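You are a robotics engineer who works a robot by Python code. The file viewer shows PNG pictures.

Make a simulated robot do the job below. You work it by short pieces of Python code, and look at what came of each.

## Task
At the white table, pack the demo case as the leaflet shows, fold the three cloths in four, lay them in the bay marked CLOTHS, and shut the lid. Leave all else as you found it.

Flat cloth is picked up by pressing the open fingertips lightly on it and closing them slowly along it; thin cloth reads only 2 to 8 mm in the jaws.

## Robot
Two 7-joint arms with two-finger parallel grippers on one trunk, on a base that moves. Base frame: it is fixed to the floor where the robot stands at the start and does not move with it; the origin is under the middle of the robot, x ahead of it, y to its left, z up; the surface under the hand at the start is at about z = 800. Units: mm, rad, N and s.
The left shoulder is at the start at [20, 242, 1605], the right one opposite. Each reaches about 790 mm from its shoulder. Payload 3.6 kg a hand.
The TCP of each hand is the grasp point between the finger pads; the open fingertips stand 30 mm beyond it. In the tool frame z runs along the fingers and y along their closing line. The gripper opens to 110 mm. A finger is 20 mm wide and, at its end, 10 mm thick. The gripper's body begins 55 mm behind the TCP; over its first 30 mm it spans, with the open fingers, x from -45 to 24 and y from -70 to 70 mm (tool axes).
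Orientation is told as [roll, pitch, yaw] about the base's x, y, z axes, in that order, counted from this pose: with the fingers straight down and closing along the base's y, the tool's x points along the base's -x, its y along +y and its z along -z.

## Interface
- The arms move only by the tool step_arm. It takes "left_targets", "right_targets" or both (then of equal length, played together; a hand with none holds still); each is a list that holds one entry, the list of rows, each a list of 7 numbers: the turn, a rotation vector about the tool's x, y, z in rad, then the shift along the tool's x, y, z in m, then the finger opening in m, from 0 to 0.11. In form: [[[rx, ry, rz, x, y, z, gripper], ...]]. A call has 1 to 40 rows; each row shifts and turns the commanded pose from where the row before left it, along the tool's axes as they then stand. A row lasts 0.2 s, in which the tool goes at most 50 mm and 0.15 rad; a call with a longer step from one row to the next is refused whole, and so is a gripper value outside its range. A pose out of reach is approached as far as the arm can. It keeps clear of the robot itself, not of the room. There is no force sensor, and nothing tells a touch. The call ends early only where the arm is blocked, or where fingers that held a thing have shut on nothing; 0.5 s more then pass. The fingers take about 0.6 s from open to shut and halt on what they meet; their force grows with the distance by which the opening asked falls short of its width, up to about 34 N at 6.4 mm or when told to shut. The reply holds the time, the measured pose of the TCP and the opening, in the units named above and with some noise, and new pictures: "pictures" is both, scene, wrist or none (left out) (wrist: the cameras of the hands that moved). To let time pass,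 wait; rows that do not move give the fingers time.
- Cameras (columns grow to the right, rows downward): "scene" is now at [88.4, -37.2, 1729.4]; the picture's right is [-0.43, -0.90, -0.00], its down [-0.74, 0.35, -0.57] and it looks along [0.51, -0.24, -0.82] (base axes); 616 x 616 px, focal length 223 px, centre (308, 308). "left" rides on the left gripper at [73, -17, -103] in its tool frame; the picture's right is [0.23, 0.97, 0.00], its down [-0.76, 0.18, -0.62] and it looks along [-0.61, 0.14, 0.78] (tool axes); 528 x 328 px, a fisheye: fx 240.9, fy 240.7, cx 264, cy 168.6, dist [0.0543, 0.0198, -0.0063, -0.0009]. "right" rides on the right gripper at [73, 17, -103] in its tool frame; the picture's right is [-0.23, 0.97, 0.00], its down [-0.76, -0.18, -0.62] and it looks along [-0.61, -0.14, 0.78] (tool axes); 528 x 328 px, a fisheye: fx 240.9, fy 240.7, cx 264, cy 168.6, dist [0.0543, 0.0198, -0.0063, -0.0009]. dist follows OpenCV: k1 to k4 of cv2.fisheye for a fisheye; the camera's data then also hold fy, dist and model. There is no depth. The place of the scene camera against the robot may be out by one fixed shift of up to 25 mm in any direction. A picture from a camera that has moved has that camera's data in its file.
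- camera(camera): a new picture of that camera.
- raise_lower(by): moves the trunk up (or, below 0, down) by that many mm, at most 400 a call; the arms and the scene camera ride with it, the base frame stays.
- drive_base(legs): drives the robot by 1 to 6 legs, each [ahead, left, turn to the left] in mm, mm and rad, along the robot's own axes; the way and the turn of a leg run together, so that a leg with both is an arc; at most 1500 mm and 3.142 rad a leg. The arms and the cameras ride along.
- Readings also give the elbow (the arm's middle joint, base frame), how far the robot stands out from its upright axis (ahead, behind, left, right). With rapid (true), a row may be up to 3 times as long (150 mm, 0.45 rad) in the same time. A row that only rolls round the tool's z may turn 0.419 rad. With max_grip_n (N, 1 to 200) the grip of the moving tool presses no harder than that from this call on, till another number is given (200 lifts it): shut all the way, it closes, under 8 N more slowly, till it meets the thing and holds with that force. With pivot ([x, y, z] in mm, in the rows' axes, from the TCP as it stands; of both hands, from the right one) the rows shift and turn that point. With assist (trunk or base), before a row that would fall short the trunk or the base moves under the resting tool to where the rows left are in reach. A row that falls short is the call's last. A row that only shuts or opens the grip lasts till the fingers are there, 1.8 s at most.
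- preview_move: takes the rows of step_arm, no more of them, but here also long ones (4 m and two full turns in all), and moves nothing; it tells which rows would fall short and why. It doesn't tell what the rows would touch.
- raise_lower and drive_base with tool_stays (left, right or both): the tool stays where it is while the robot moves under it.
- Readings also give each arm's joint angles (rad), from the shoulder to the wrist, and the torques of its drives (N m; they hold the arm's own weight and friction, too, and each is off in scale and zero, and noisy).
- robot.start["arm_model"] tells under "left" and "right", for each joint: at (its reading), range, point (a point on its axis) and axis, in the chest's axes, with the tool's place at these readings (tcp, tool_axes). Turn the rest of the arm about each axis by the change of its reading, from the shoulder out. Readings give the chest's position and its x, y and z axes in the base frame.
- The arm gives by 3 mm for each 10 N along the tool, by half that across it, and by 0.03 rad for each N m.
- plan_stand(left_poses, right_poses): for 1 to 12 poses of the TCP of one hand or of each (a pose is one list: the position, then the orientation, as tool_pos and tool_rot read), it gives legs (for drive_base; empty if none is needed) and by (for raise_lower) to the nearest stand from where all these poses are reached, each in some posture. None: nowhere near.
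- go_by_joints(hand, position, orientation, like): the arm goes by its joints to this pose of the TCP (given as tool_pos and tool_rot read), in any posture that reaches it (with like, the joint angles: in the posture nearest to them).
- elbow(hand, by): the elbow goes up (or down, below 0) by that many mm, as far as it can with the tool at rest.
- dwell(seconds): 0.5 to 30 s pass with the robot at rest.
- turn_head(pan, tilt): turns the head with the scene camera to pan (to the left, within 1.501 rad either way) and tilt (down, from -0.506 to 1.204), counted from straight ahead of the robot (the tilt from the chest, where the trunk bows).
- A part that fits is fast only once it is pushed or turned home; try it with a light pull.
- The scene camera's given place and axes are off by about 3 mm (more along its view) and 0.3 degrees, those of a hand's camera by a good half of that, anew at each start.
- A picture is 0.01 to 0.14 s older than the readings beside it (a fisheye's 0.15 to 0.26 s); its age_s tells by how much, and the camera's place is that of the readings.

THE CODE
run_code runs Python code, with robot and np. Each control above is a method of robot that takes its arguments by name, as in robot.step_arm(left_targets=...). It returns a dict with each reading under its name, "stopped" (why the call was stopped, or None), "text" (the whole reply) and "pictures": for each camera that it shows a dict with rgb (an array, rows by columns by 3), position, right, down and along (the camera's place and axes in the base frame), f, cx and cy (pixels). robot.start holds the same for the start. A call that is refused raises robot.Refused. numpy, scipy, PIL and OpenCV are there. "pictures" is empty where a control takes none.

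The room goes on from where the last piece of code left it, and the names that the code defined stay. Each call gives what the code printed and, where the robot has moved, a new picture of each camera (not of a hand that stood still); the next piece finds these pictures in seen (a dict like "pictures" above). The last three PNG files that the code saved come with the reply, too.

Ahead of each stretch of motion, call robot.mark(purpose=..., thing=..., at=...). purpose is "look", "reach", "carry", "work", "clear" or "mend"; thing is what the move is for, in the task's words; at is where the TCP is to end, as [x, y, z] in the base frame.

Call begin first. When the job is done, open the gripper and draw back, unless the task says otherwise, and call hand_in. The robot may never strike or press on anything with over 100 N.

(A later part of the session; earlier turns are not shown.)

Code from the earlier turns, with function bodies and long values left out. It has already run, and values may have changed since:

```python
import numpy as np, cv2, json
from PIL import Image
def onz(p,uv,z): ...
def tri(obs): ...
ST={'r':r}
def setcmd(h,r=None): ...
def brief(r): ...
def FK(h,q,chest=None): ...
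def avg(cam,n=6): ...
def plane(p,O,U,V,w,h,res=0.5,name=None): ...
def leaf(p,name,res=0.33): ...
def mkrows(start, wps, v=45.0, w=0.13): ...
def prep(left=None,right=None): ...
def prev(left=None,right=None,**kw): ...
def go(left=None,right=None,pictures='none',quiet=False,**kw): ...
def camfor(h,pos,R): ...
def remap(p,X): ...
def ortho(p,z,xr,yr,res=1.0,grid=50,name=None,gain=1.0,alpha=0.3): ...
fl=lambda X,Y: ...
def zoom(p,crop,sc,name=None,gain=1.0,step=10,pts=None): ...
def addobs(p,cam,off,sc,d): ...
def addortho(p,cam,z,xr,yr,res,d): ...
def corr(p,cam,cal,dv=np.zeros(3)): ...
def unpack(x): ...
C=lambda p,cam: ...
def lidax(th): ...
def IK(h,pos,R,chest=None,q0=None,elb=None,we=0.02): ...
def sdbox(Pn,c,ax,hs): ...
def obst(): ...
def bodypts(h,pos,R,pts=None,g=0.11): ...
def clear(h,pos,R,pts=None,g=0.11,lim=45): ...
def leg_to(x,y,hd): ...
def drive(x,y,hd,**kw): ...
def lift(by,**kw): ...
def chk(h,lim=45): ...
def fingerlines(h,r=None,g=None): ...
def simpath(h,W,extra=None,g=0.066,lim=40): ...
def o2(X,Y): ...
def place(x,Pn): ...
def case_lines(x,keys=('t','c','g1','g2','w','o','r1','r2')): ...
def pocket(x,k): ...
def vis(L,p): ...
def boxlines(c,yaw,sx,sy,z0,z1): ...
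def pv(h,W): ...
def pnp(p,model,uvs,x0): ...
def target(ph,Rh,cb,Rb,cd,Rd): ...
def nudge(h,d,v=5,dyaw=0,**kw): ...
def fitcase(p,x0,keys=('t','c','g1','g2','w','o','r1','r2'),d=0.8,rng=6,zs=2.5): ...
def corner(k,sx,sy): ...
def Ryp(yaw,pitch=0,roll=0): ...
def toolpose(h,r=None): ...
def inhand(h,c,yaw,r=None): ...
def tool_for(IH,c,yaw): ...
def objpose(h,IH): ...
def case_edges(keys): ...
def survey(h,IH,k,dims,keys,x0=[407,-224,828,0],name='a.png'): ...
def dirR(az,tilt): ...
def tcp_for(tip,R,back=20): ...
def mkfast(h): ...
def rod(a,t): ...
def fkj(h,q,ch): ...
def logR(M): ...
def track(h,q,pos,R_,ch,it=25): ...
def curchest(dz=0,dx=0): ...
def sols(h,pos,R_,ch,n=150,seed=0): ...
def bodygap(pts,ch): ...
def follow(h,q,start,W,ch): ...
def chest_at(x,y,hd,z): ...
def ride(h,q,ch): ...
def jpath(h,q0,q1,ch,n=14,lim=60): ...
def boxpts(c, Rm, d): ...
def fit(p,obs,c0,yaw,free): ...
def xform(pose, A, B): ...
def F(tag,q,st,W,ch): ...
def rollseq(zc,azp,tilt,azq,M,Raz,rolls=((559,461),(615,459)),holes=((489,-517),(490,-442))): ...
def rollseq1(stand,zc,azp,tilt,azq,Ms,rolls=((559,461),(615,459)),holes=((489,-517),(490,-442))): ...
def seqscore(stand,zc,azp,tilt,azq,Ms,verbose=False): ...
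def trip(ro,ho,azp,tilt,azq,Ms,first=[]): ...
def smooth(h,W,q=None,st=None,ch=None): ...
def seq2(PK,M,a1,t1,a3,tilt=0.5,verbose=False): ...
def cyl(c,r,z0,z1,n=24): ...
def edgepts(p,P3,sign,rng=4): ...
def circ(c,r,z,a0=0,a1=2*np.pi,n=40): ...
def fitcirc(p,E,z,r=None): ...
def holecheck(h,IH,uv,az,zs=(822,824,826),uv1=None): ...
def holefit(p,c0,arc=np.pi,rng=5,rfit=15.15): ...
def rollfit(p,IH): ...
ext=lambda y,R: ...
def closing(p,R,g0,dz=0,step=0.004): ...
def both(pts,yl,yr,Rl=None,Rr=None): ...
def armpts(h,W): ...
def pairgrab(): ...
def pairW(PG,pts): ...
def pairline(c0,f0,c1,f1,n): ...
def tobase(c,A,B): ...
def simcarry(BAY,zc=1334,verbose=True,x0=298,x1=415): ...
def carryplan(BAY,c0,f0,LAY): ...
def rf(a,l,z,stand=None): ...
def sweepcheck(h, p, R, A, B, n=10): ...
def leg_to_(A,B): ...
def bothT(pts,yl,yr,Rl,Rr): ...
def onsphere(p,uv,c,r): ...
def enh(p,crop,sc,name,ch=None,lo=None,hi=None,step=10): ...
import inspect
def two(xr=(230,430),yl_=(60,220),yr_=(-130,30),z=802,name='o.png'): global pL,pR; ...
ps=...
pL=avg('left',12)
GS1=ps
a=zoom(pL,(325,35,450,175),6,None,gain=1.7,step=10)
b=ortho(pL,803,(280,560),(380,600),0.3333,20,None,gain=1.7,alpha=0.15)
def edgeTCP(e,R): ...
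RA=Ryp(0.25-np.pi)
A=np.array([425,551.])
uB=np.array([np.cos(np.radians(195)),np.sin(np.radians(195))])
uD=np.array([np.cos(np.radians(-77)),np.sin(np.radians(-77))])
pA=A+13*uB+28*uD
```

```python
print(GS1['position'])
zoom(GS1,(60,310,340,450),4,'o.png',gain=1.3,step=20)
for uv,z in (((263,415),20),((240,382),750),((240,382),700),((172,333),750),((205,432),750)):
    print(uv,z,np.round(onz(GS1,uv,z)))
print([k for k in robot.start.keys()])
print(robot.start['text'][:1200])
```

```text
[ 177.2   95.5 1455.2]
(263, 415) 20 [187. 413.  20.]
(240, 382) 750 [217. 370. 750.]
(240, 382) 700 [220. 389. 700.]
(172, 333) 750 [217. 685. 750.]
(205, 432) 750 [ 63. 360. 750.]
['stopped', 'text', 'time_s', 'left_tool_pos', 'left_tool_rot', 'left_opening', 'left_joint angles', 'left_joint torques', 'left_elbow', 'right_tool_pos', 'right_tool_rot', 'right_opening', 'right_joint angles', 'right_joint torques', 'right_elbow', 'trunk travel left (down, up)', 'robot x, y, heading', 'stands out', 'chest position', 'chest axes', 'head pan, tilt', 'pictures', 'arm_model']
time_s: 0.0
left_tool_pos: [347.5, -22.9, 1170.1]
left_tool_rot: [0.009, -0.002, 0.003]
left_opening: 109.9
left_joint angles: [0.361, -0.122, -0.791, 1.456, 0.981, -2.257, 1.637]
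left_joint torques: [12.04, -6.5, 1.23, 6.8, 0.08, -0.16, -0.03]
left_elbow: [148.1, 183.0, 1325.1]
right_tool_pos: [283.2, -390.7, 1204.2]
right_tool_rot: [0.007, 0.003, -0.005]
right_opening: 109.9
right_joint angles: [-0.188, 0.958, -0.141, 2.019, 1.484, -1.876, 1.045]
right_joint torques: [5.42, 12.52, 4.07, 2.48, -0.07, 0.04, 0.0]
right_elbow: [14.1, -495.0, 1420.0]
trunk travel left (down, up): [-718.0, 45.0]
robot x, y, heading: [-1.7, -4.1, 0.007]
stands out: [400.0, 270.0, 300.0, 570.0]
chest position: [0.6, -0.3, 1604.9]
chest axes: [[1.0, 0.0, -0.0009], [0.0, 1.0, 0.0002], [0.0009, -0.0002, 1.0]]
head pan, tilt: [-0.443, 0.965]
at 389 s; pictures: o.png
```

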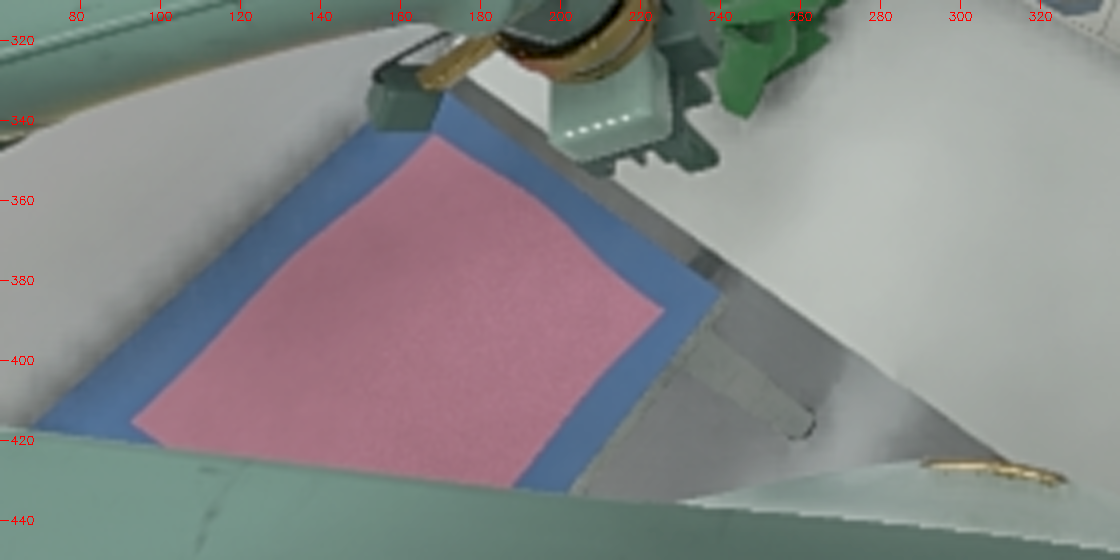

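```python
cur=ST['r']['robot x, y, heading']
for S_ in ((105,32,0.62),(115,30,0.62),(120,28,0.7),(110,32,0.7)):
  for lean,ll in ((0.55,0.0),(0.55,0.2),(0.65,0.2)):
    RB=Ryp(1.5,-lean); pB=edgeTCP([350,429,800],RB)
    RA=Ryp(0.25-np.pi,ll); pA3=np.array([*pA,800])-30*RA[:,2]
    b=xform([pB+[0,0,-2],RB,0],S_,cur); a=xform([pA3+[0,0,-2],RA,0],S_,cur)
    WR=[dict(p=b[0]+[0,-40,90],R=b[1],n=10),dict(p=b[0],n=3)]; WL=[dict(p=a[0]+[-20,-20,90],R=a[1],n=18),dict(p=a[0],n=3)]
    tR=prev(right=WR)['text'].split('\n')[0][:130]; tL=prev(left=WL)['text'].split('\n')[0][:130]
    print(S_,lean,ll,round(np.hypot(S_[0]-187,S_[1]-413)),'R:',tR,smooth('right',WR)[4],'| L:',tL,smooth('left',WL)[4])
```

```text
13 rows: every row is in reach
21 rows: every row is in reach
(105, 32, 0.62) 0.55 0.0 390 R: every row is in reach [ 0.73 -0.3  -1.37  0.7   0.7  -0.79  0.51] | L: every row is in reach [ 0.94  0.17 -1.04  0.51  1.3  -1.38 -2.83]
13 rows: every row is in reach
21 rows: every row is in reach
(105, 32, 0.62) 0.55 0.2 390 R: every row is in reach [ 0.73 -0.3  -1.37  0.7   0.7  -0.79  0.51] | L: every row is in reach [ 0.82  0.38 -1.11  0.92  1.22 -1.2  -2.69]
13 rows: every row is in reach
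21 rows: every row is in reach
(105, 32, 0.62) 0.65 0.2 390 R: every row is in reach [ 0.68 -0.23 -1.35  0.79  0.55 -0.71  0.55] | L: every row is in reach [ 0.82  0.38 -1.11  0.92  1.22 -1.2  -2.69]
13 rows: every row is in reach
21 rows: every row is in reach
(115, 30, 0.62) 0.55 0.0 390 R: every row is in reach [ 0.73 -0.32 -1.39  0.69  0.68 -0.8   0.54] | L: every row is in reach [ 0.9   0.23 -1.04  0.62  1.3  -1.41 -2.78]
13 rows: every row is in reach
21 rows: every row is in reach
(115, 30, 0.62) 0.55 0.2 390 R: every row is in reach [ 0.73 -0.32 -1.39  0.69  0.68 -0.8   0.54] | L: every row is in reach [ 0.8   0.42 -1.11  0.98  1.22 -1.21 -2.68]
13 rows: every row is in reach
21 rows: every row is in reach
(115, 30, 0.62) 0.65 0.2 390 R: every row is in reach [ 0.67 -0.25 -1.37  0.79  0.53 -0.71  0.58] | L: every row is in reach [ 0.8   0.42 -1.11  0.98  1.22 -1.21 -2.68]
13 rows: every row is in reach
21 rows: every row is in reach
(120, 28, 0.7) 0.55 0.0 391 R: every row is in reach [ 0.71 -0.22 -1.37  0.82  0.63 -0.86  0.67] | L: every row is in reach [ 1.01  0.01 -1.11  0.25  1.35 -1.28 -3.  ]
13 rows: every row is in reach
21 rows: every row is in reach
(120, 28, 0.7) 0.55 0.2 391 R: every row is in reach [ 0.71 -0.22 -1.37  0.82  0.63 -0.86  0.67] | L: every row is in reach [ 0.85  0.3  -1.13  0.85  1.22 -1.19 -2.76]
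13 rows: every row is in reach
21 rows: every row is in reach
(120, 28, 0.7) 0.65 0.2 391 R: every row is in reach [ 0.65 -0.16 -1.34  0.9   0.47 -0.77  0.7 ] | L: every row is in reach [ 0.85  0.3  -1.13  0.85  1.22 -1.19 -2.76]
13 rows: every row is in reach
21 rows: left hand would fall short: row 21 (row 21: joint 7 at its end (1 is at the shoulder); short by 5.0 mm and 0.0 rad; the last pose is in reach with the trunk moved by -100.0 mm; with assist the robot looks for a place from which the rows are in reach)
(110, 32, 0.7) 0.55 0.0 389 R: every row is in reach [ 0.71 -0.19 -1.36  0.85  0.64 -0.87  0.65] | L: left hand would fall short: row 21 (row 21: joint 7 at its end (1 is at the shoulder); short by 5.0 mm and 0.0 rad; the last pose  [ 1.04 -0.01 -1.26  0.22  1.48 -1.24 -3.  ]
13 rows: every row is in reach
21 rows: every row is in reach
(110, 32, 0.7) 0.55 0.2 389 R: every row is in reach [ 0.71 -0.19 -1.36  0.85  0.64 -0.87  0.65] | L: every row is in reach [ 0.87  0.27 -1.13  0.8   1.22 -1.19 -2.78]
13 rows: every row is in reach
21 rows: every row is in reach
(110, 32, 0.7) 0.65 0.2 389 R: every row is in reach [ 0.65 -0.14 -1.33  0.92  0.49 -0.77  0.67] | L: every row is in reach [ 0.87  0.27 -1.13  0.8   1.22 -1.19 -2.78]
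at 389 s; pictures: scene
```

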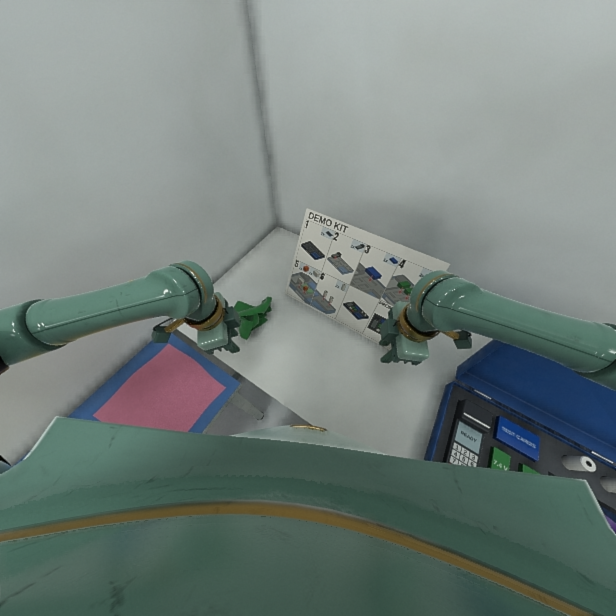

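```python
PU2=(108,31,0.62)
robot.mark(purpose="reach",thing="green cloth",at=[419,520,830])
r=drive(*PU2)
RB=Ryp(1.52,-0.55); pB=edgeTCP([350,428,800],RB)
RA=Ryp(0.25-np.pi,0.15); pA3=np.array([*pA,800])-30*RA[:,2]
WR=[dict(p=[415,260,945],R=Ryp(1.8,-0.4),n=8),dict(p=pB+[0,-12,42],R=RB,n=8)]
WL=[dict(p=[335,475,965],R=Ryp(-1.75,0.03),n=8),dict(p=pA3+[0,0,55],R=RA,n=8)]
print(prev(left=WL,right=WR)['text']); print(smooth('left',WL),smooth('right',WR))
```

```text
leg [ 21.66 -23.25   0.16] base [105.4, 28.9, 0.618] [380.0, 320.0, 550.0, 520.0] chest [122.2, 38.3, 1334.0]
left [ 243.8  371.1 1000.2] [ 0.    -0.096 -0.579] op 30.8 q [ 0.73  0.93 -1.12  2.28  1.61 -1.89  0.61] el [ -26.  519. 1181.]
right [ 464.4   85.6 1000. ] [ 0.002 -0.125  2.19 ] op 31.3 q [ 0.93  0.84 -1.32  2.2   1.64 -1.8   0.28] el [ 550. -214. 1193.]
stopped: None t 390.9
16 rows: every row is in reach
every row is in reach
(np.float64(0.22), np.float64(0.3), 0.0, np.float64(6.0), array([ 0.86,  0.46, -1.05,  1.12,  1.31, -1.47, -2.53]), 128) (np.float64(0.13), np.float64(0.23), 0.0, np.float64(4.5), array([ 0.71, -0.17, -1.3 ,  1.05,  0.71, -1.06,  0.61]), 11)
at 391 s; pictures: scene, right, left
```

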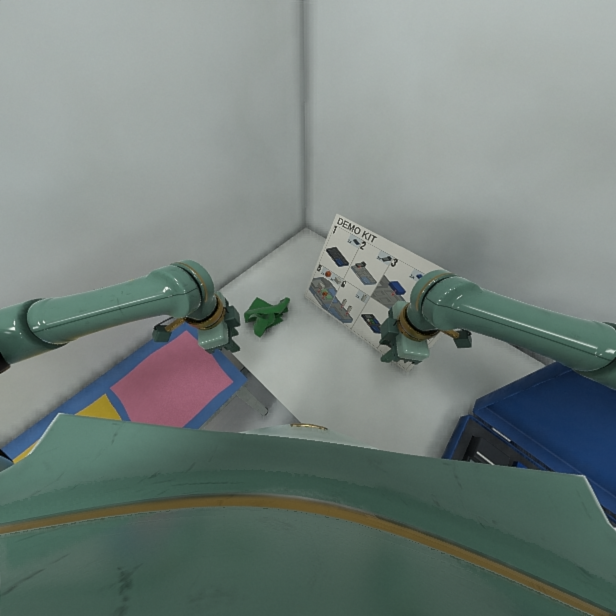

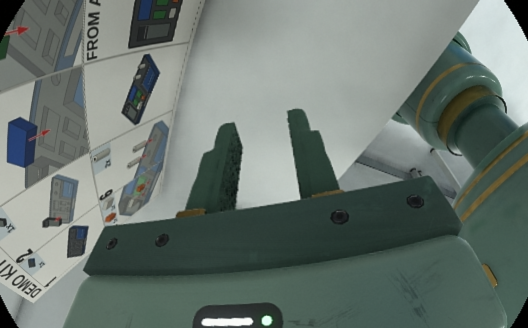

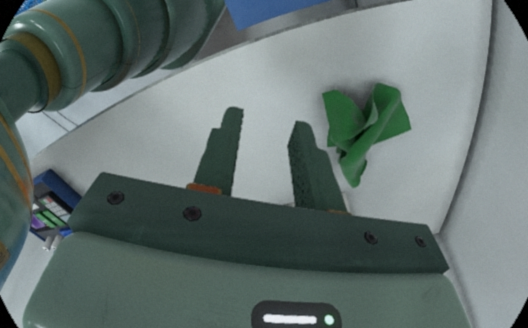

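```python
G2=avg('left',10); GS2=avg('scene',8)
r=go(left=WL,right=WR)
pL=avg('left',10); pR=avg('right',10); G3=pL; G3r=pR
a=ortho(G2,801,(300,460),(400,580),0.25,10,None,gain=1.7,alpha=0.15)
b=ortho(pL,801,(300,460),(400,580),0.25,10,None,gain=1.7,alpha=0.15)
Image.fromarray(np.hstack([a,b])).save('o.png')
zoom(pR,(150,0,400,180),4,'o2.png',gain=1.7,step=20);
```

```text
left [414.5 519.2 885.2] [ 0.002  0.15  -2.896] err [ 0.1 -0.   0.5] [-0.002 -0.    -0.005] op 30.8 q [ 0.86  0.46 -1.06  1.12  1.32 -1.47 -2.54] el [ 109.  469. 1144.]
right [348.5 408.9 873.2] [-0.003 -0.55   1.522] err [-1.1  0.   0.4] [-0.    -0.003  0.   ] op 31.3 q [ 0.71 -0.17 -1.31  1.05  0.71 -1.06  0.62] el [ 388.   31. 1099.]
at 395 s; pictures: scene, right, left, o.png, o2.png
```

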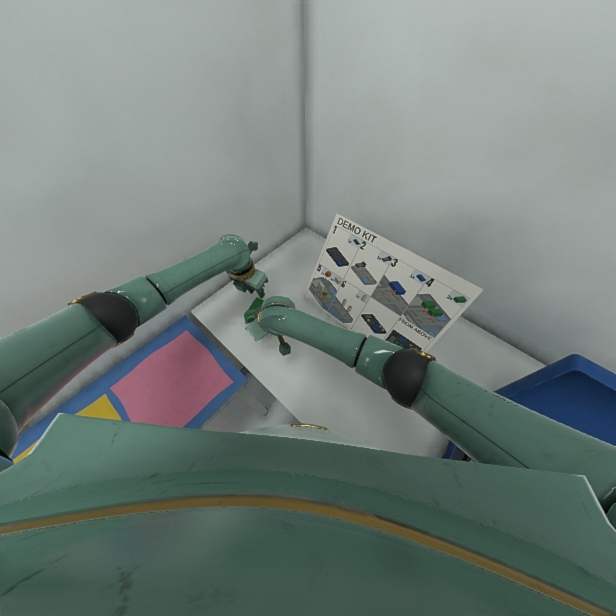

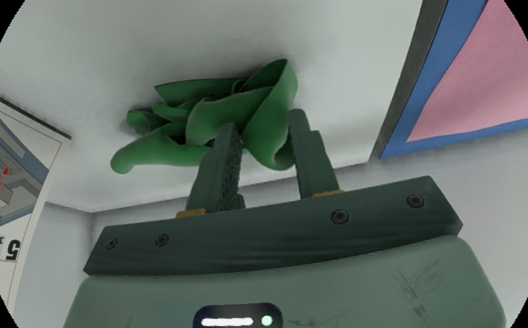

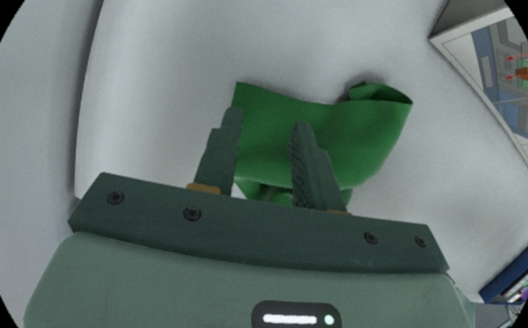

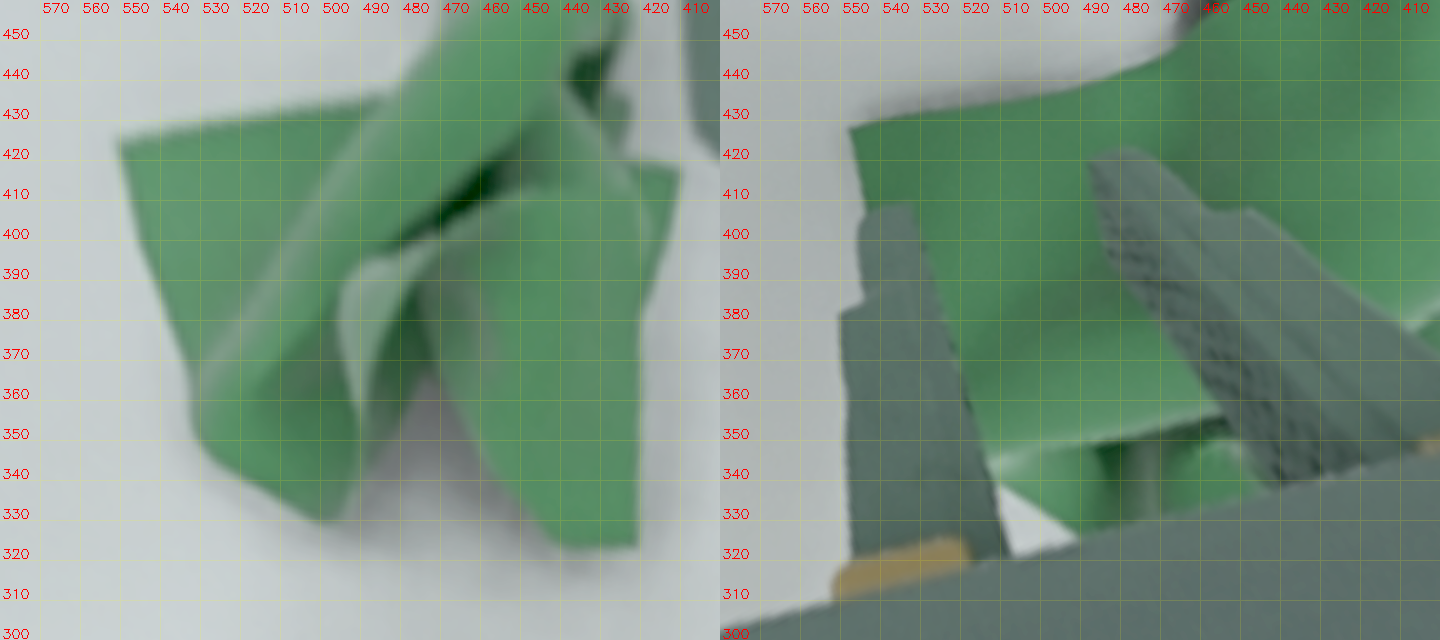

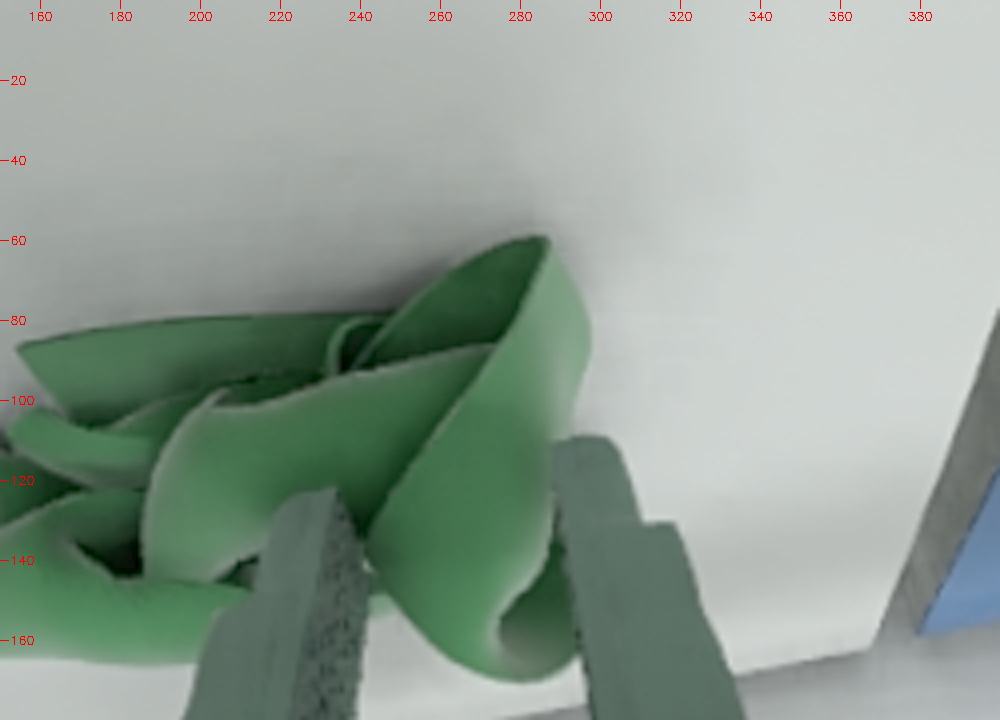

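```python
pR=avg('right',16); G3r=pR
im=zoom(pR,(100,45,310,185),6.5,None,gain=1.9,step=0)[::-1,::-1].copy()
for u in range(110,310,10): cv2.putText(im,str(u),(int((310-u)*6.5)-12,14),0,0.4,(255,0,0),1)
for v in range(50,185,10): cv2.putText(im,str(v),(2,int((185-v)*6.5)+4),0,0.4,(255,0,0),1)
Image.fromarray(im).save('o.png')
pL=avg('left',16); G3=pL
im=zoom(pL,(215,65,425,225),6,None,gain=2.0,step=0)[::-1,::-1].copy()
for u in range(220,425,10): cv2.putText(im,str(u),(int((425-u)*6)-12,14),0,0.4,(255,0,0),1)
for v in range(70,225,10): cv2.putText(im,str(v),(2,int((225-v)*6)+4),0,0.4,(255,0,0),1)
Image.fromarray(im).save('o2.png')
zoom(G2,(310,70,425,200),7,'o3.png',gain=1.9,step=10)
print(pR['position'],pL['position'],G2['position'])
```

```text
[325.8 293.  923.2] [464.  549.5 998.1] [ 164.9  402.3 1095.7]
at 395 s; pictures: o.png, o2.png, o3.png
```

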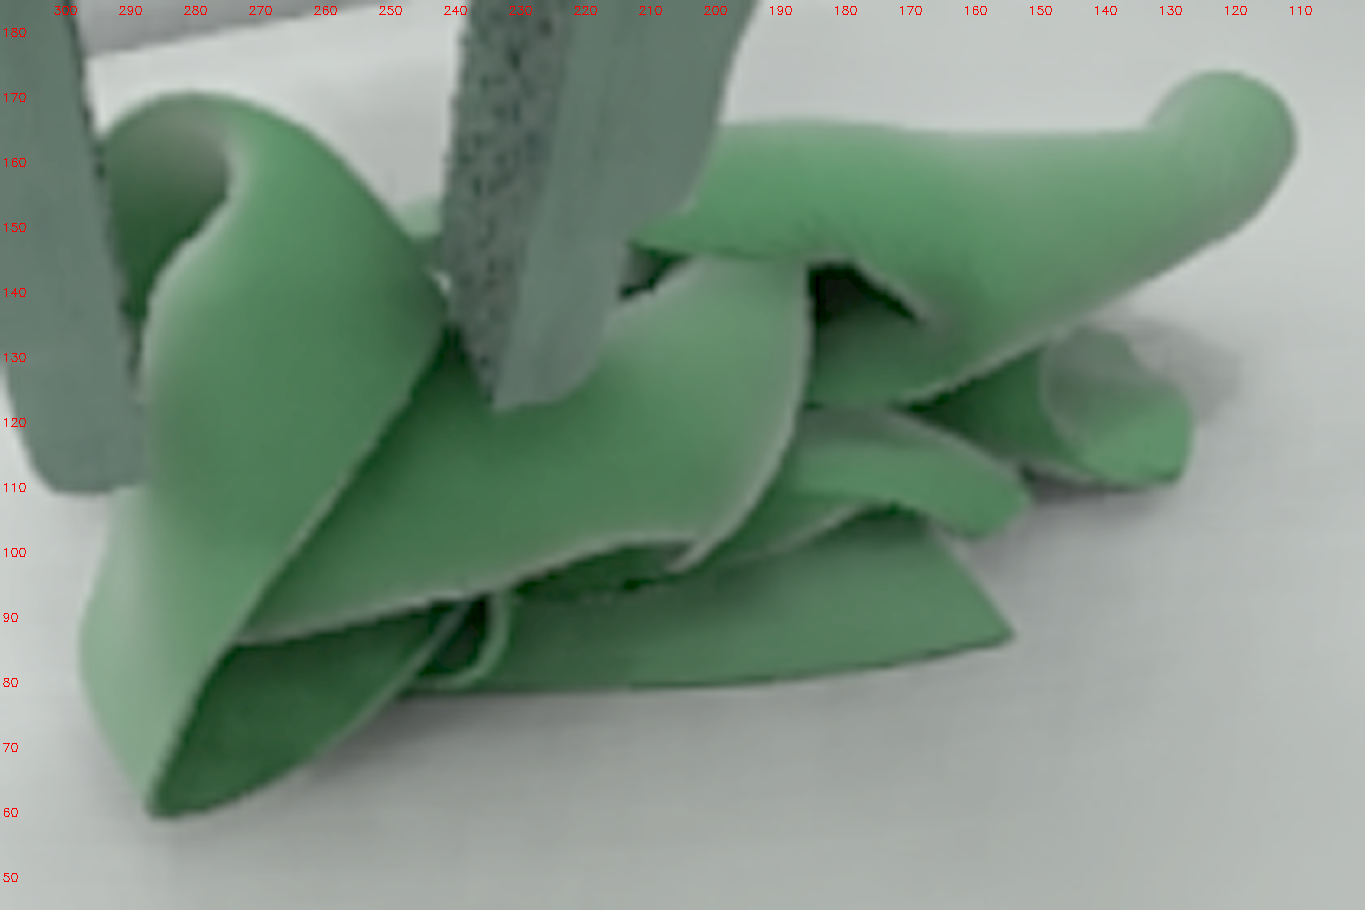

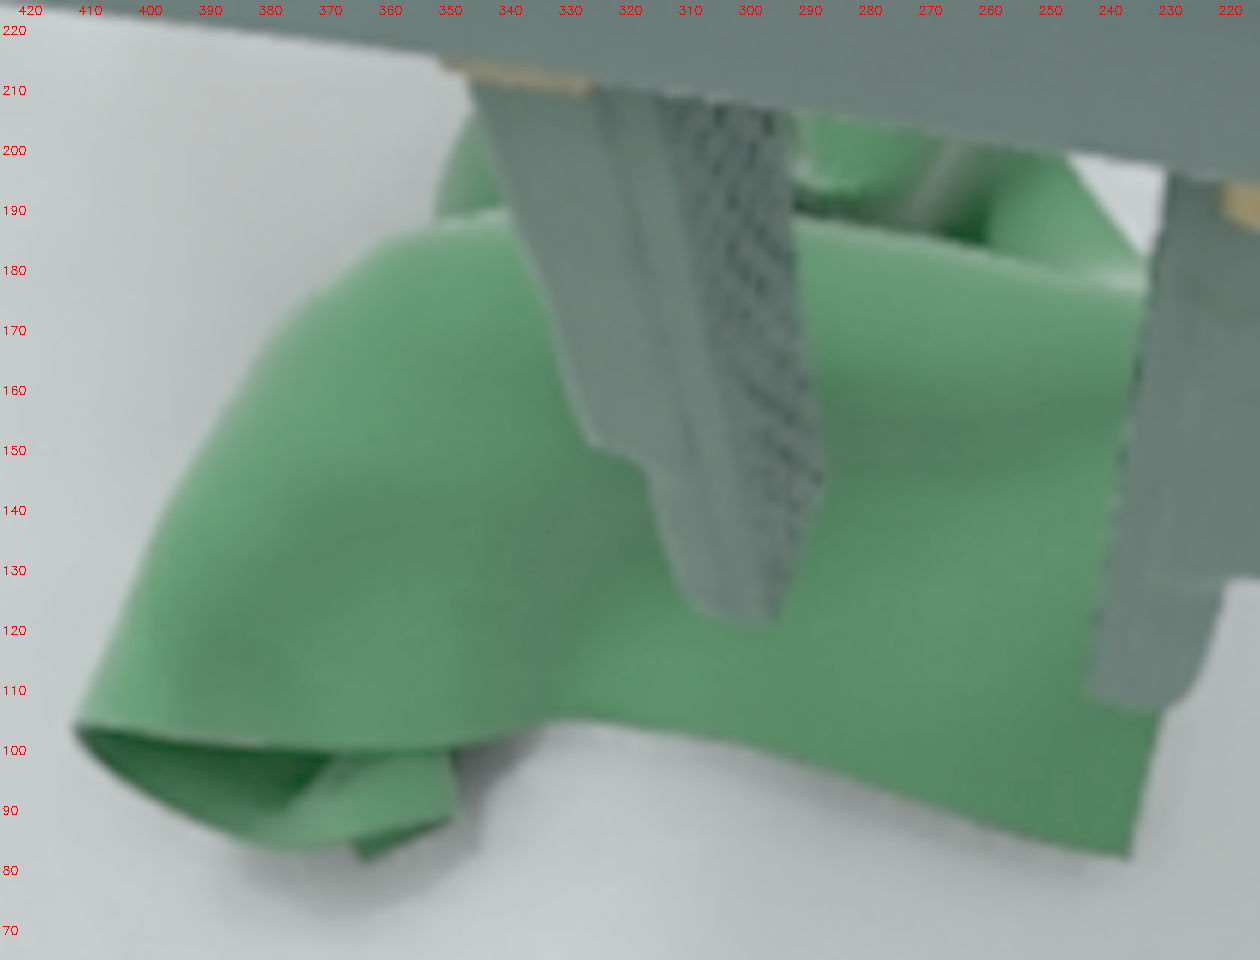

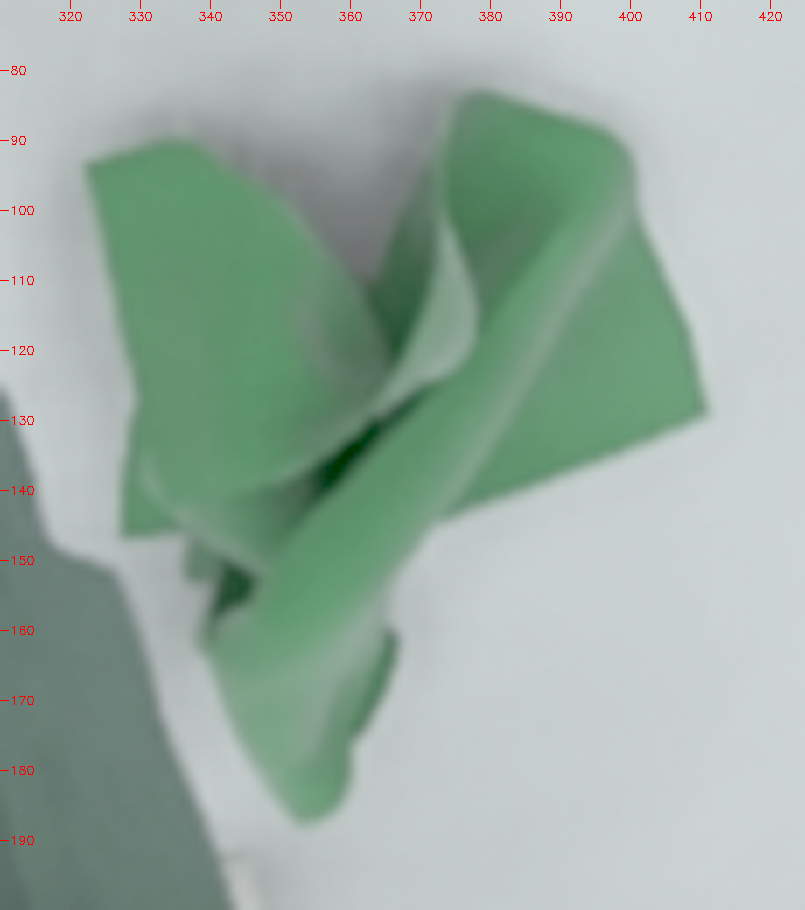

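```python
RA=Ryp(0.18-np.pi,0.1); pa=np.array([420,518,800.])-30*RA[:,2]; pa[2]=828.8
RV=Ryp(1.6,-1.3)
WR=[dict(p=[360,350,910],R=Ryp(1.54,-0.7),n=2),dict(p=[400,130,965],R=RV,g=0.06,n=7)]
WL=[dict(p=pa+[0,0,8],R=RA,n=5),dict(p=pa,n=4)]
print(prev(left=WL,right=WR)['text']); print(smooth('right',WR)); simpath('right',WR,g=0.06,lim=60)
robot.mark(purpose="reach",thing="green cloth",at=pa.round().tolist())
```

```text
9 rows: every row is in reach
every row is in reach
(np.float64(0.27), np.float64(0.39), 0.1, np.float64(5.4), array([-0.04,  0.86, -0.9 ,  2.08, -0.21, -0.04,  0.66]), 38)
[355. 379. 891.] 0.0 [ 0.7 -0.  -1.3  1.3  0.7 -1.1  0.7] [ 410.  -12. 1082.] []
[360. 350. 910.] 0.0 [ 0.6  0.1 -1.3  1.5  0.6 -1.1  0.7] [ 426.  -53. 1073.] []
[366. 319. 918.] 0.0 [ 0.6  0.3 -1.3  1.7  0.5 -1.   0.7] [ 435.  -96. 1067.] []
[371. 287. 926.] 0.0 [ 0.5  0.4 -1.3  1.8  0.4 -0.9  0.7] [ 441. -138. 1066.] []
[377. 256. 934.] 0.0 [ 0.4  0.5 -1.2  1.9  0.3 -0.8  0.7] [ 443. -180. 1069.] []
[383. 224. 941.] 0.0 [ 0.3  0.6 -1.2  2.   0.2 -0.6  0.7] [ 441. -221. 1076.] []
[389. 193. 949.] 0.0 [ 0.2  0.7 -1.1  2.   0.1 -0.4  0.6] [ 435. -259. 1087.] []
[394. 161. 957.] 0.0 [ 0.1  0.8 -1.   2.1  0.  -0.2  0.6] [ 422. -295. 1098.] []
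[400. 130. 965.] 0.0 [-0.   0.9 -0.9  2.1 -0.1 -0.   0.5] [ 406. -326. 1111.] []
at 395 s; pictures: scene
```

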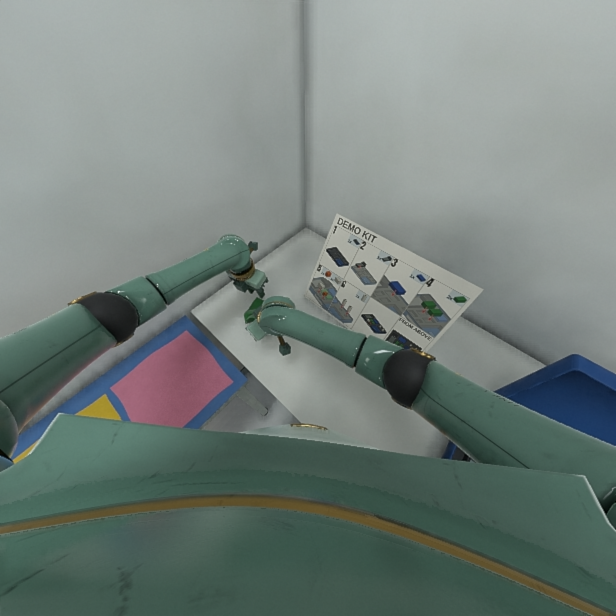

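```python
RV=Ryp(1.6,-1.15)
WR=[dict(p=[360,355,912],R=Ryp(1.54,-0.66),n=2),dict(p=[400,190,985],R=RV,g=0.06,n=7)]
print(smooth('right',WR))
r=go(left=WL,right=WR)
pL=avg('left',8)
ortho(pL,801,(370,460),(470,580),0.125,10,'o.png',gain=1.8,alpha=0.15);
```

```text
(np.float64(0.26), np.float64(0.38), 0.1, np.float64(4.0), array([ 0.32,  0.78, -1.15,  2.14,  0.19, -0.48,  0.66]), 36)
left [417.1 517.1 831.8] [-0.004  0.098 -2.962] err [ 0.  -0.4  3. ] [ 0.004  0.003 -0.   ] op 29.9 q [ 0.87  0.31 -1.08  0.8   1.28 -1.33 -2.78] el [ 144.  439. 1135.]
right [399.  189.9 985.8] [-0.009 -1.15   1.606] err [-1.  -0.1  0.8] [ 0.    -0.004 -0.002] op 60.3 q [ 0.3   0.77 -1.12  2.14  0.21 -0.48  0.62] el [ 452. -266. 1102.]
at 397 s; pictures: scene, right, left, o.png
```

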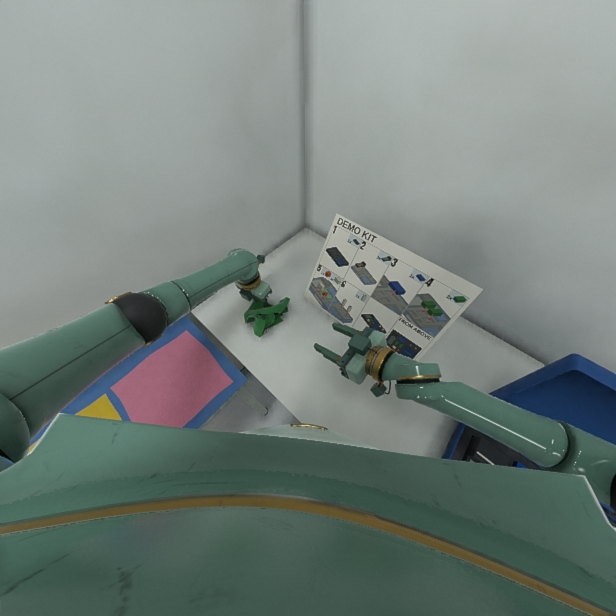

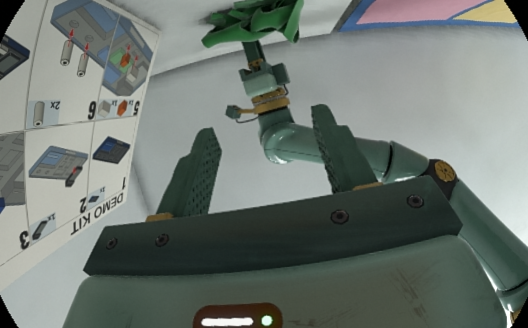

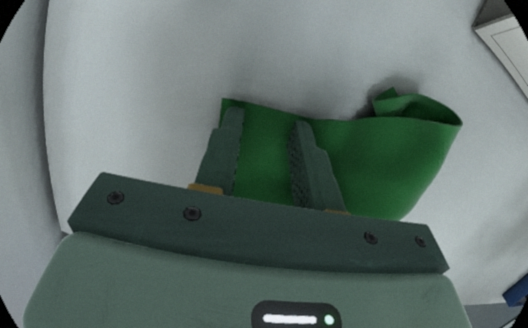

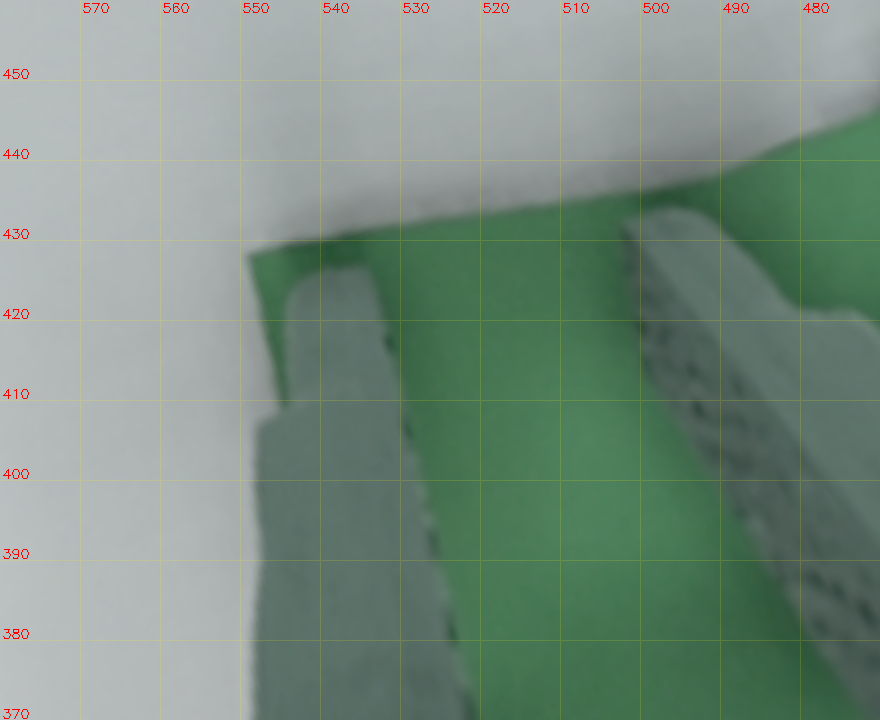

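```python
robot.mark(purpose="work",thing="green cloth",at=[400,370,1165])
pa2=pa+[0,0,1.0]
r=go(left=closing(pa2,RA,0.030))
if r['left_opening']<4:
    r=go(left=[dict(p=pa2+[0,0,20],n=2),dict(p=pa2+[-3,-15,110],R=Ryp(-2.75,0.05),n=4)])
```

```text
left [417.4 516.6 831.7] [-0.002  0.103 -2.964] err [ 0.3 -0.9  1.9] [ 0.002 -0.003 -0.002] op 0.0 q [ 0.86  0.32 -1.08  0.82  1.28 -1.33 -2.78] el [ 142.  440. 1135.]
left [414.  501.9 940.7] [-0.003  0.054 -2.754] err [-0.1 -0.6  0.9] [ 0.004 -0.003 -0.004] op 0.0 q [ 0.93  0.47 -1.05  1.26  1.48 -1.78 -2.18] el [ 117.  479. 1161.]
at 401 s; pictures: scene, left
```

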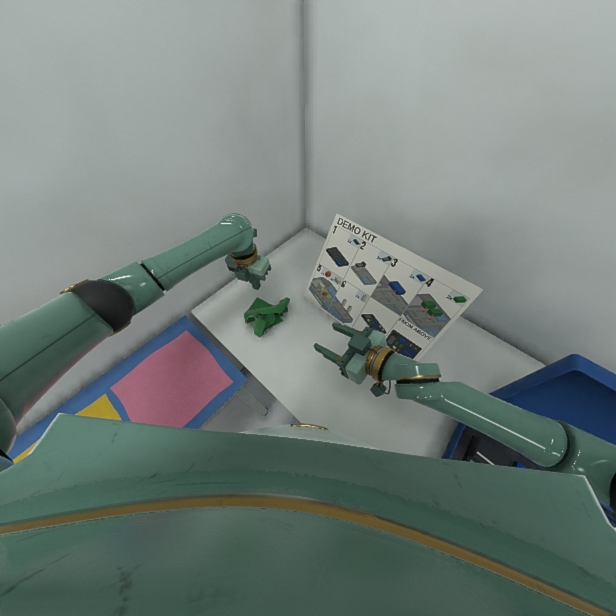

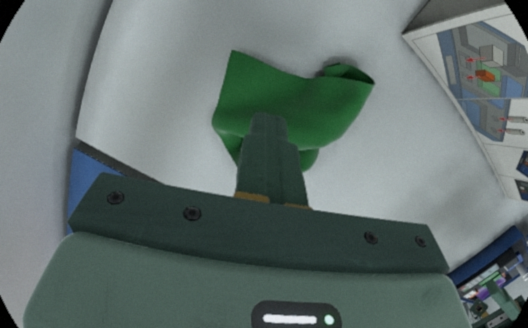

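```python
pL=avg('left',10); G4=pL
a=ortho(G3,801,(340,500),(430,590),0.25,10,None,gain=1.8,alpha=0.15)
b=ortho(pL,801,(340,500),(430,590),0.25,10,None,gain=1.8,alpha=0.15)
Image.fromarray(np.hstack([a,b])).save('o.png')
print(tri([(G3,(236.5,82)),(G2,(411,129.3))]))
print(ST['r']['text'][:700])
```

```text
(array([426.4, 549.6, 799.3]), [np.float64(1.7), np.float64(1.7)])
time_s: 401.1
left_tool_pos: [414.0, 501.9, 940.7]
left_tool_rot: [-0.003, 0.054, -2.754]
left_opening: 0.0
left_joint angles: [0.934, 0.471, -1.054, 1.257, 1.484, -1.778, -2.182]
left_joint torques: [19.43, 0.62, 5.17, 4.43, 0.11, -0.18, -0.08]
left_elbow: [117.1, 479.1, 1161.0]
right_tool_pos: [399.5, 189.8, 985.1]
right_tool_rot: [-0.005, -1.15, 1.604]
right_opening: 60.3
right_joint angles: [0.295, 0.77, -1.121, 2.142, 0.213, -0.487, 0.618]
right_joint torques: [6.17, 3.6, 3.08, 4.11, -0.2, 0.61, 0.04]
right_elbow: [451.9, -266.0, 1101.2]
left joints allow a turn about the tool's z of: [0.698, -5.236]
trunk travel left (down, up): [-448.0, 315.0]
robot x, y, heading: [105.4, 28.9, 0.618]
at 401 s; pictures: o.png
```

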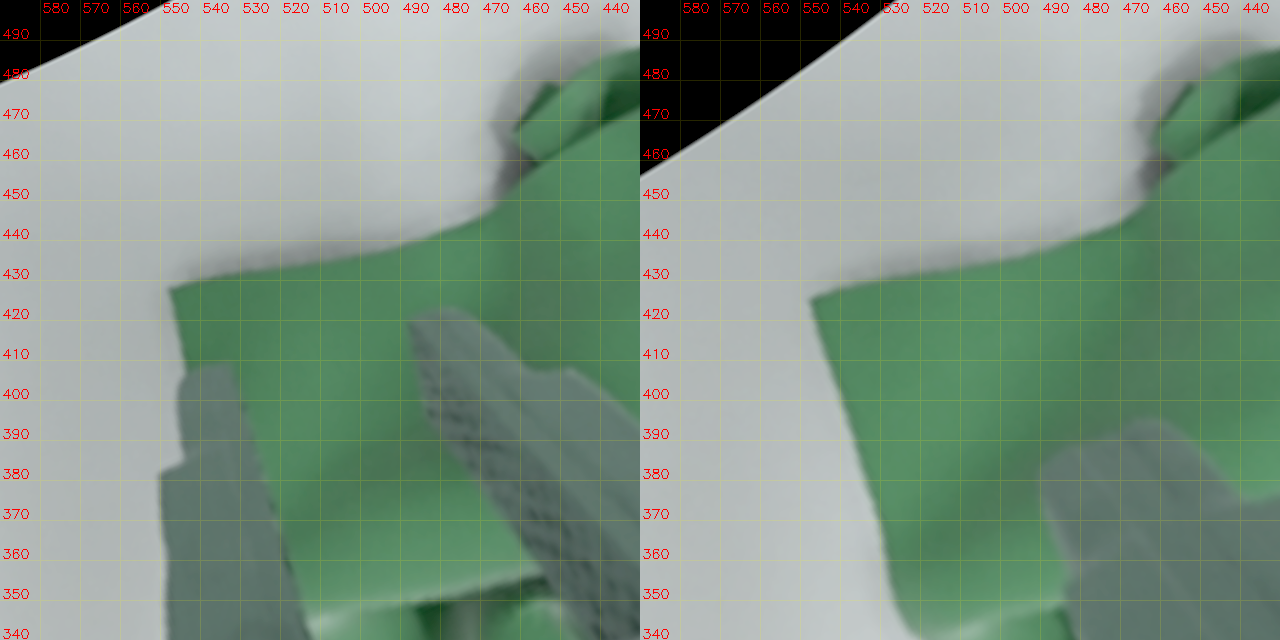

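```python
robot.mark(purpose="mend",thing="green cloth",at=[418,518,829])
RA=Ryp(0.22-np.pi,0.0); pa=np.array([418.5,519.5,828.6])
WL=[dict(p=pa+[0,0,12],R=RA,g=0.030,n=4),dict(p=pa,n=3)]
print(prev(left=WL)['text'])
r=go(left=WL)
p1=avg('left',8)
r=go(left=[dict(g=0.026,n=1),dict(g=0.022,n=1),dict(g=0.018,n=1)])
p2=avg('left',8)
a=ortho(p1,801,(370,460),(470,580),0.16,10,None,gain=1.8,alpha=0.15); b=ortho(p2,801,(370,460),(470,580),0.16,10,None,gain=1.8,alpha=0.15)
c=np.hstack([zoom(p,(200,80,337,200),5,None,gain=2,step=0) for p in (p1,p2)]); ab=np.hstack([a,b])
Image.fromarray(np.vstack([ab[:,:1370],c[:,:1370]])).save('o.png')
```

```text
7 rows: every row is in reach
every row is in reach
left [418.5 519.7 831.4] [-0.002 -0.002 -2.92 ] err [0.  0.2 2.8] [0.002 0.002 0.002] op 29.9 q [ 0.93  0.2  -1.06  0.57  1.32 -1.4  -2.82] el [ 178.  421. 1147.]
left [418.6 520.4 831.4] [-0.005  0.002 -2.927] err [0.1 0.9 2.8] [ 0.005 -0.001 -0.005] op 16.8 q [ 0.93  0.2  -1.07  0.58  1.32 -1.4  -2.82] el [ 177.  422. 1147.]
at 404 s; pictures: scene, left, o.png
```

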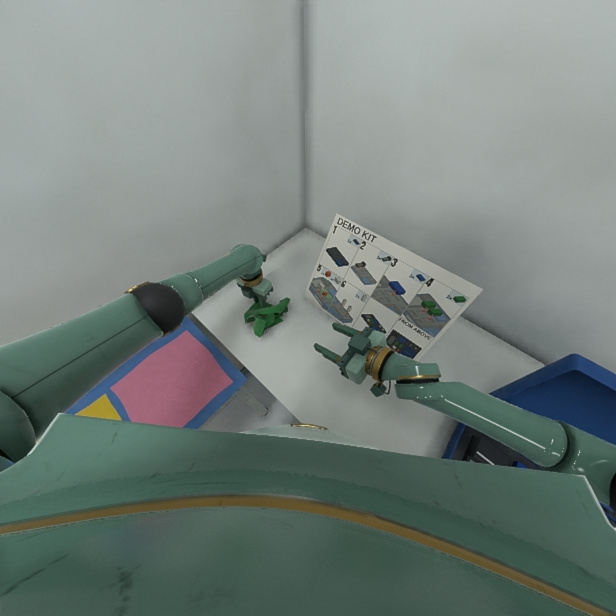

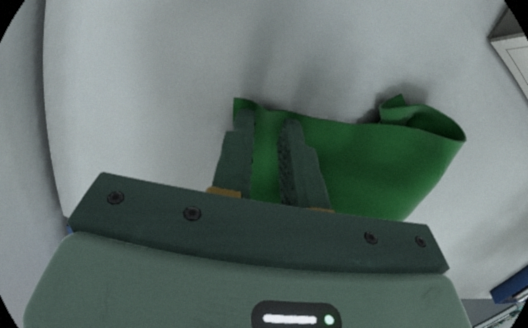

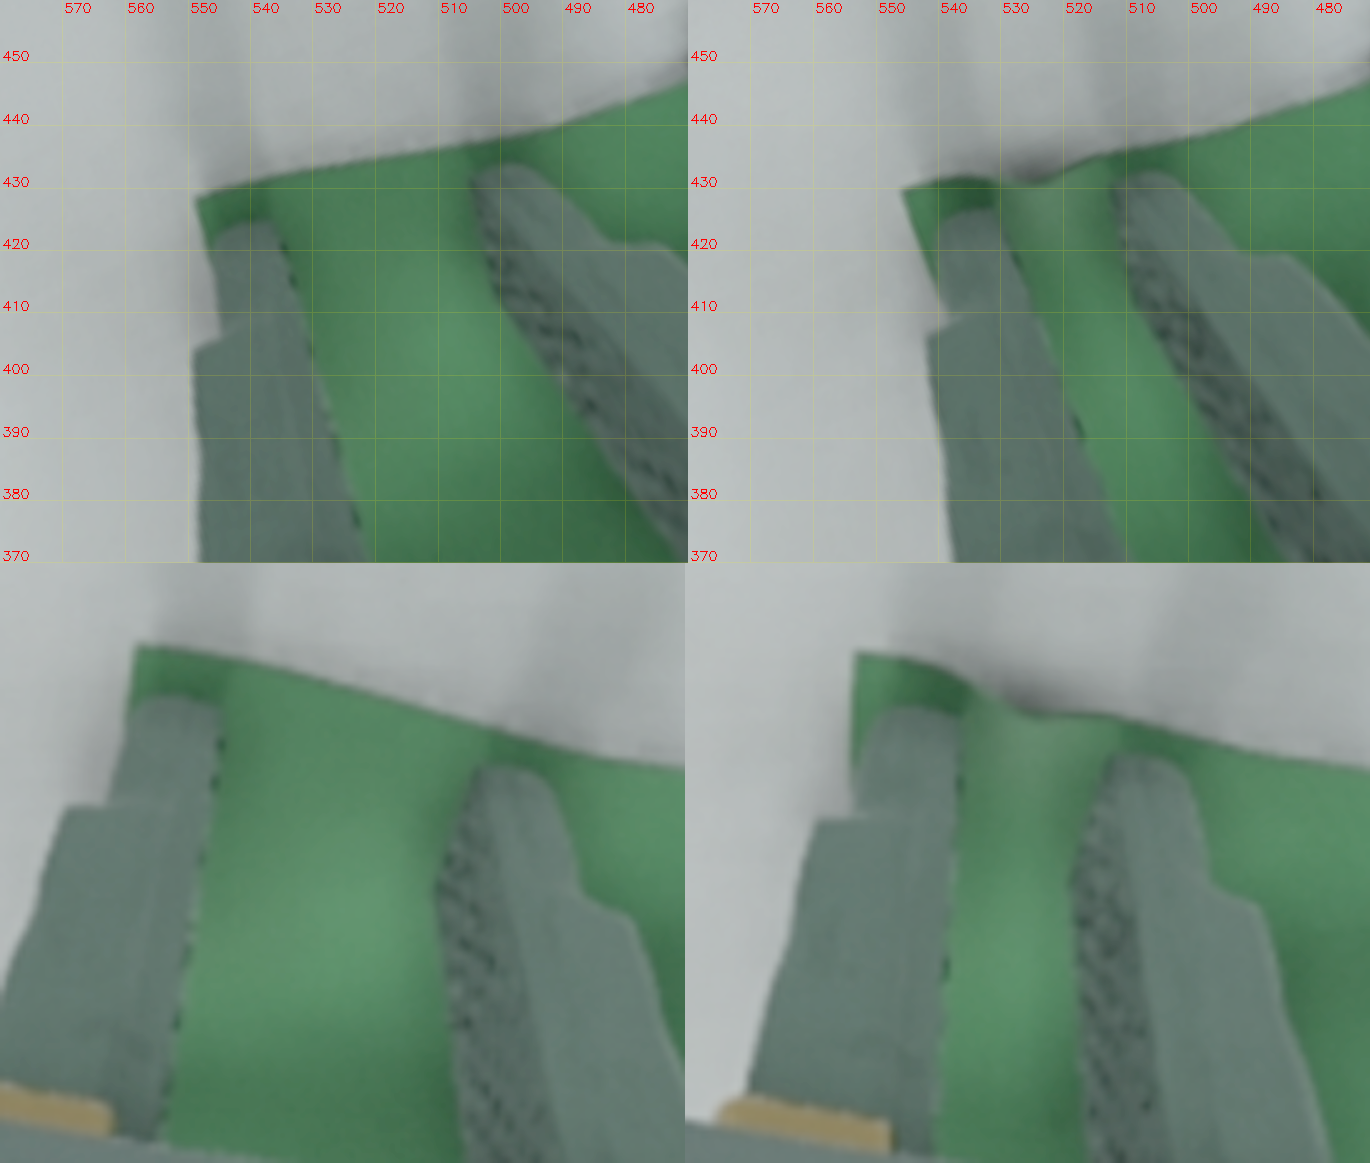

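```python
pa3=pa+[0,0,-1.6]
r=go(left=[dict(p=pa3,n=2),dict(g=0.0145,n=1),dict(g=0.011,n=1)])
p1=avg('left',8)
a=ortho(p1,801,(370,460),(470,580),0.16,10,None,gain=1.8,alpha=0.15); b=ortho(p2,801,(370,460),(470,580),0.16,10,None,gain=1.8,alpha=0.15)
c=np.hstack([zoom(p,(200,80,337,200),5,None,gain=2,step=0) for p in (p2,p1)]); ab=np.hstack([b,a])
Image.fromarray(np.vstack([ab[:,:1370],c[:,:1370]])).save('o.png')
```

```text
left [418.9 520.6 831.3] [-0.007  0.004 -2.928] err [0.4 1.1 4.3] [ 0.008 -0.002 -0.006] op 11.7 q [ 0.93  0.2  -1.07  0.57  1.31 -1.39 -2.83] el [ 177.  421. 1147.]
at 406 s; pictures: scene, left, o.png
```

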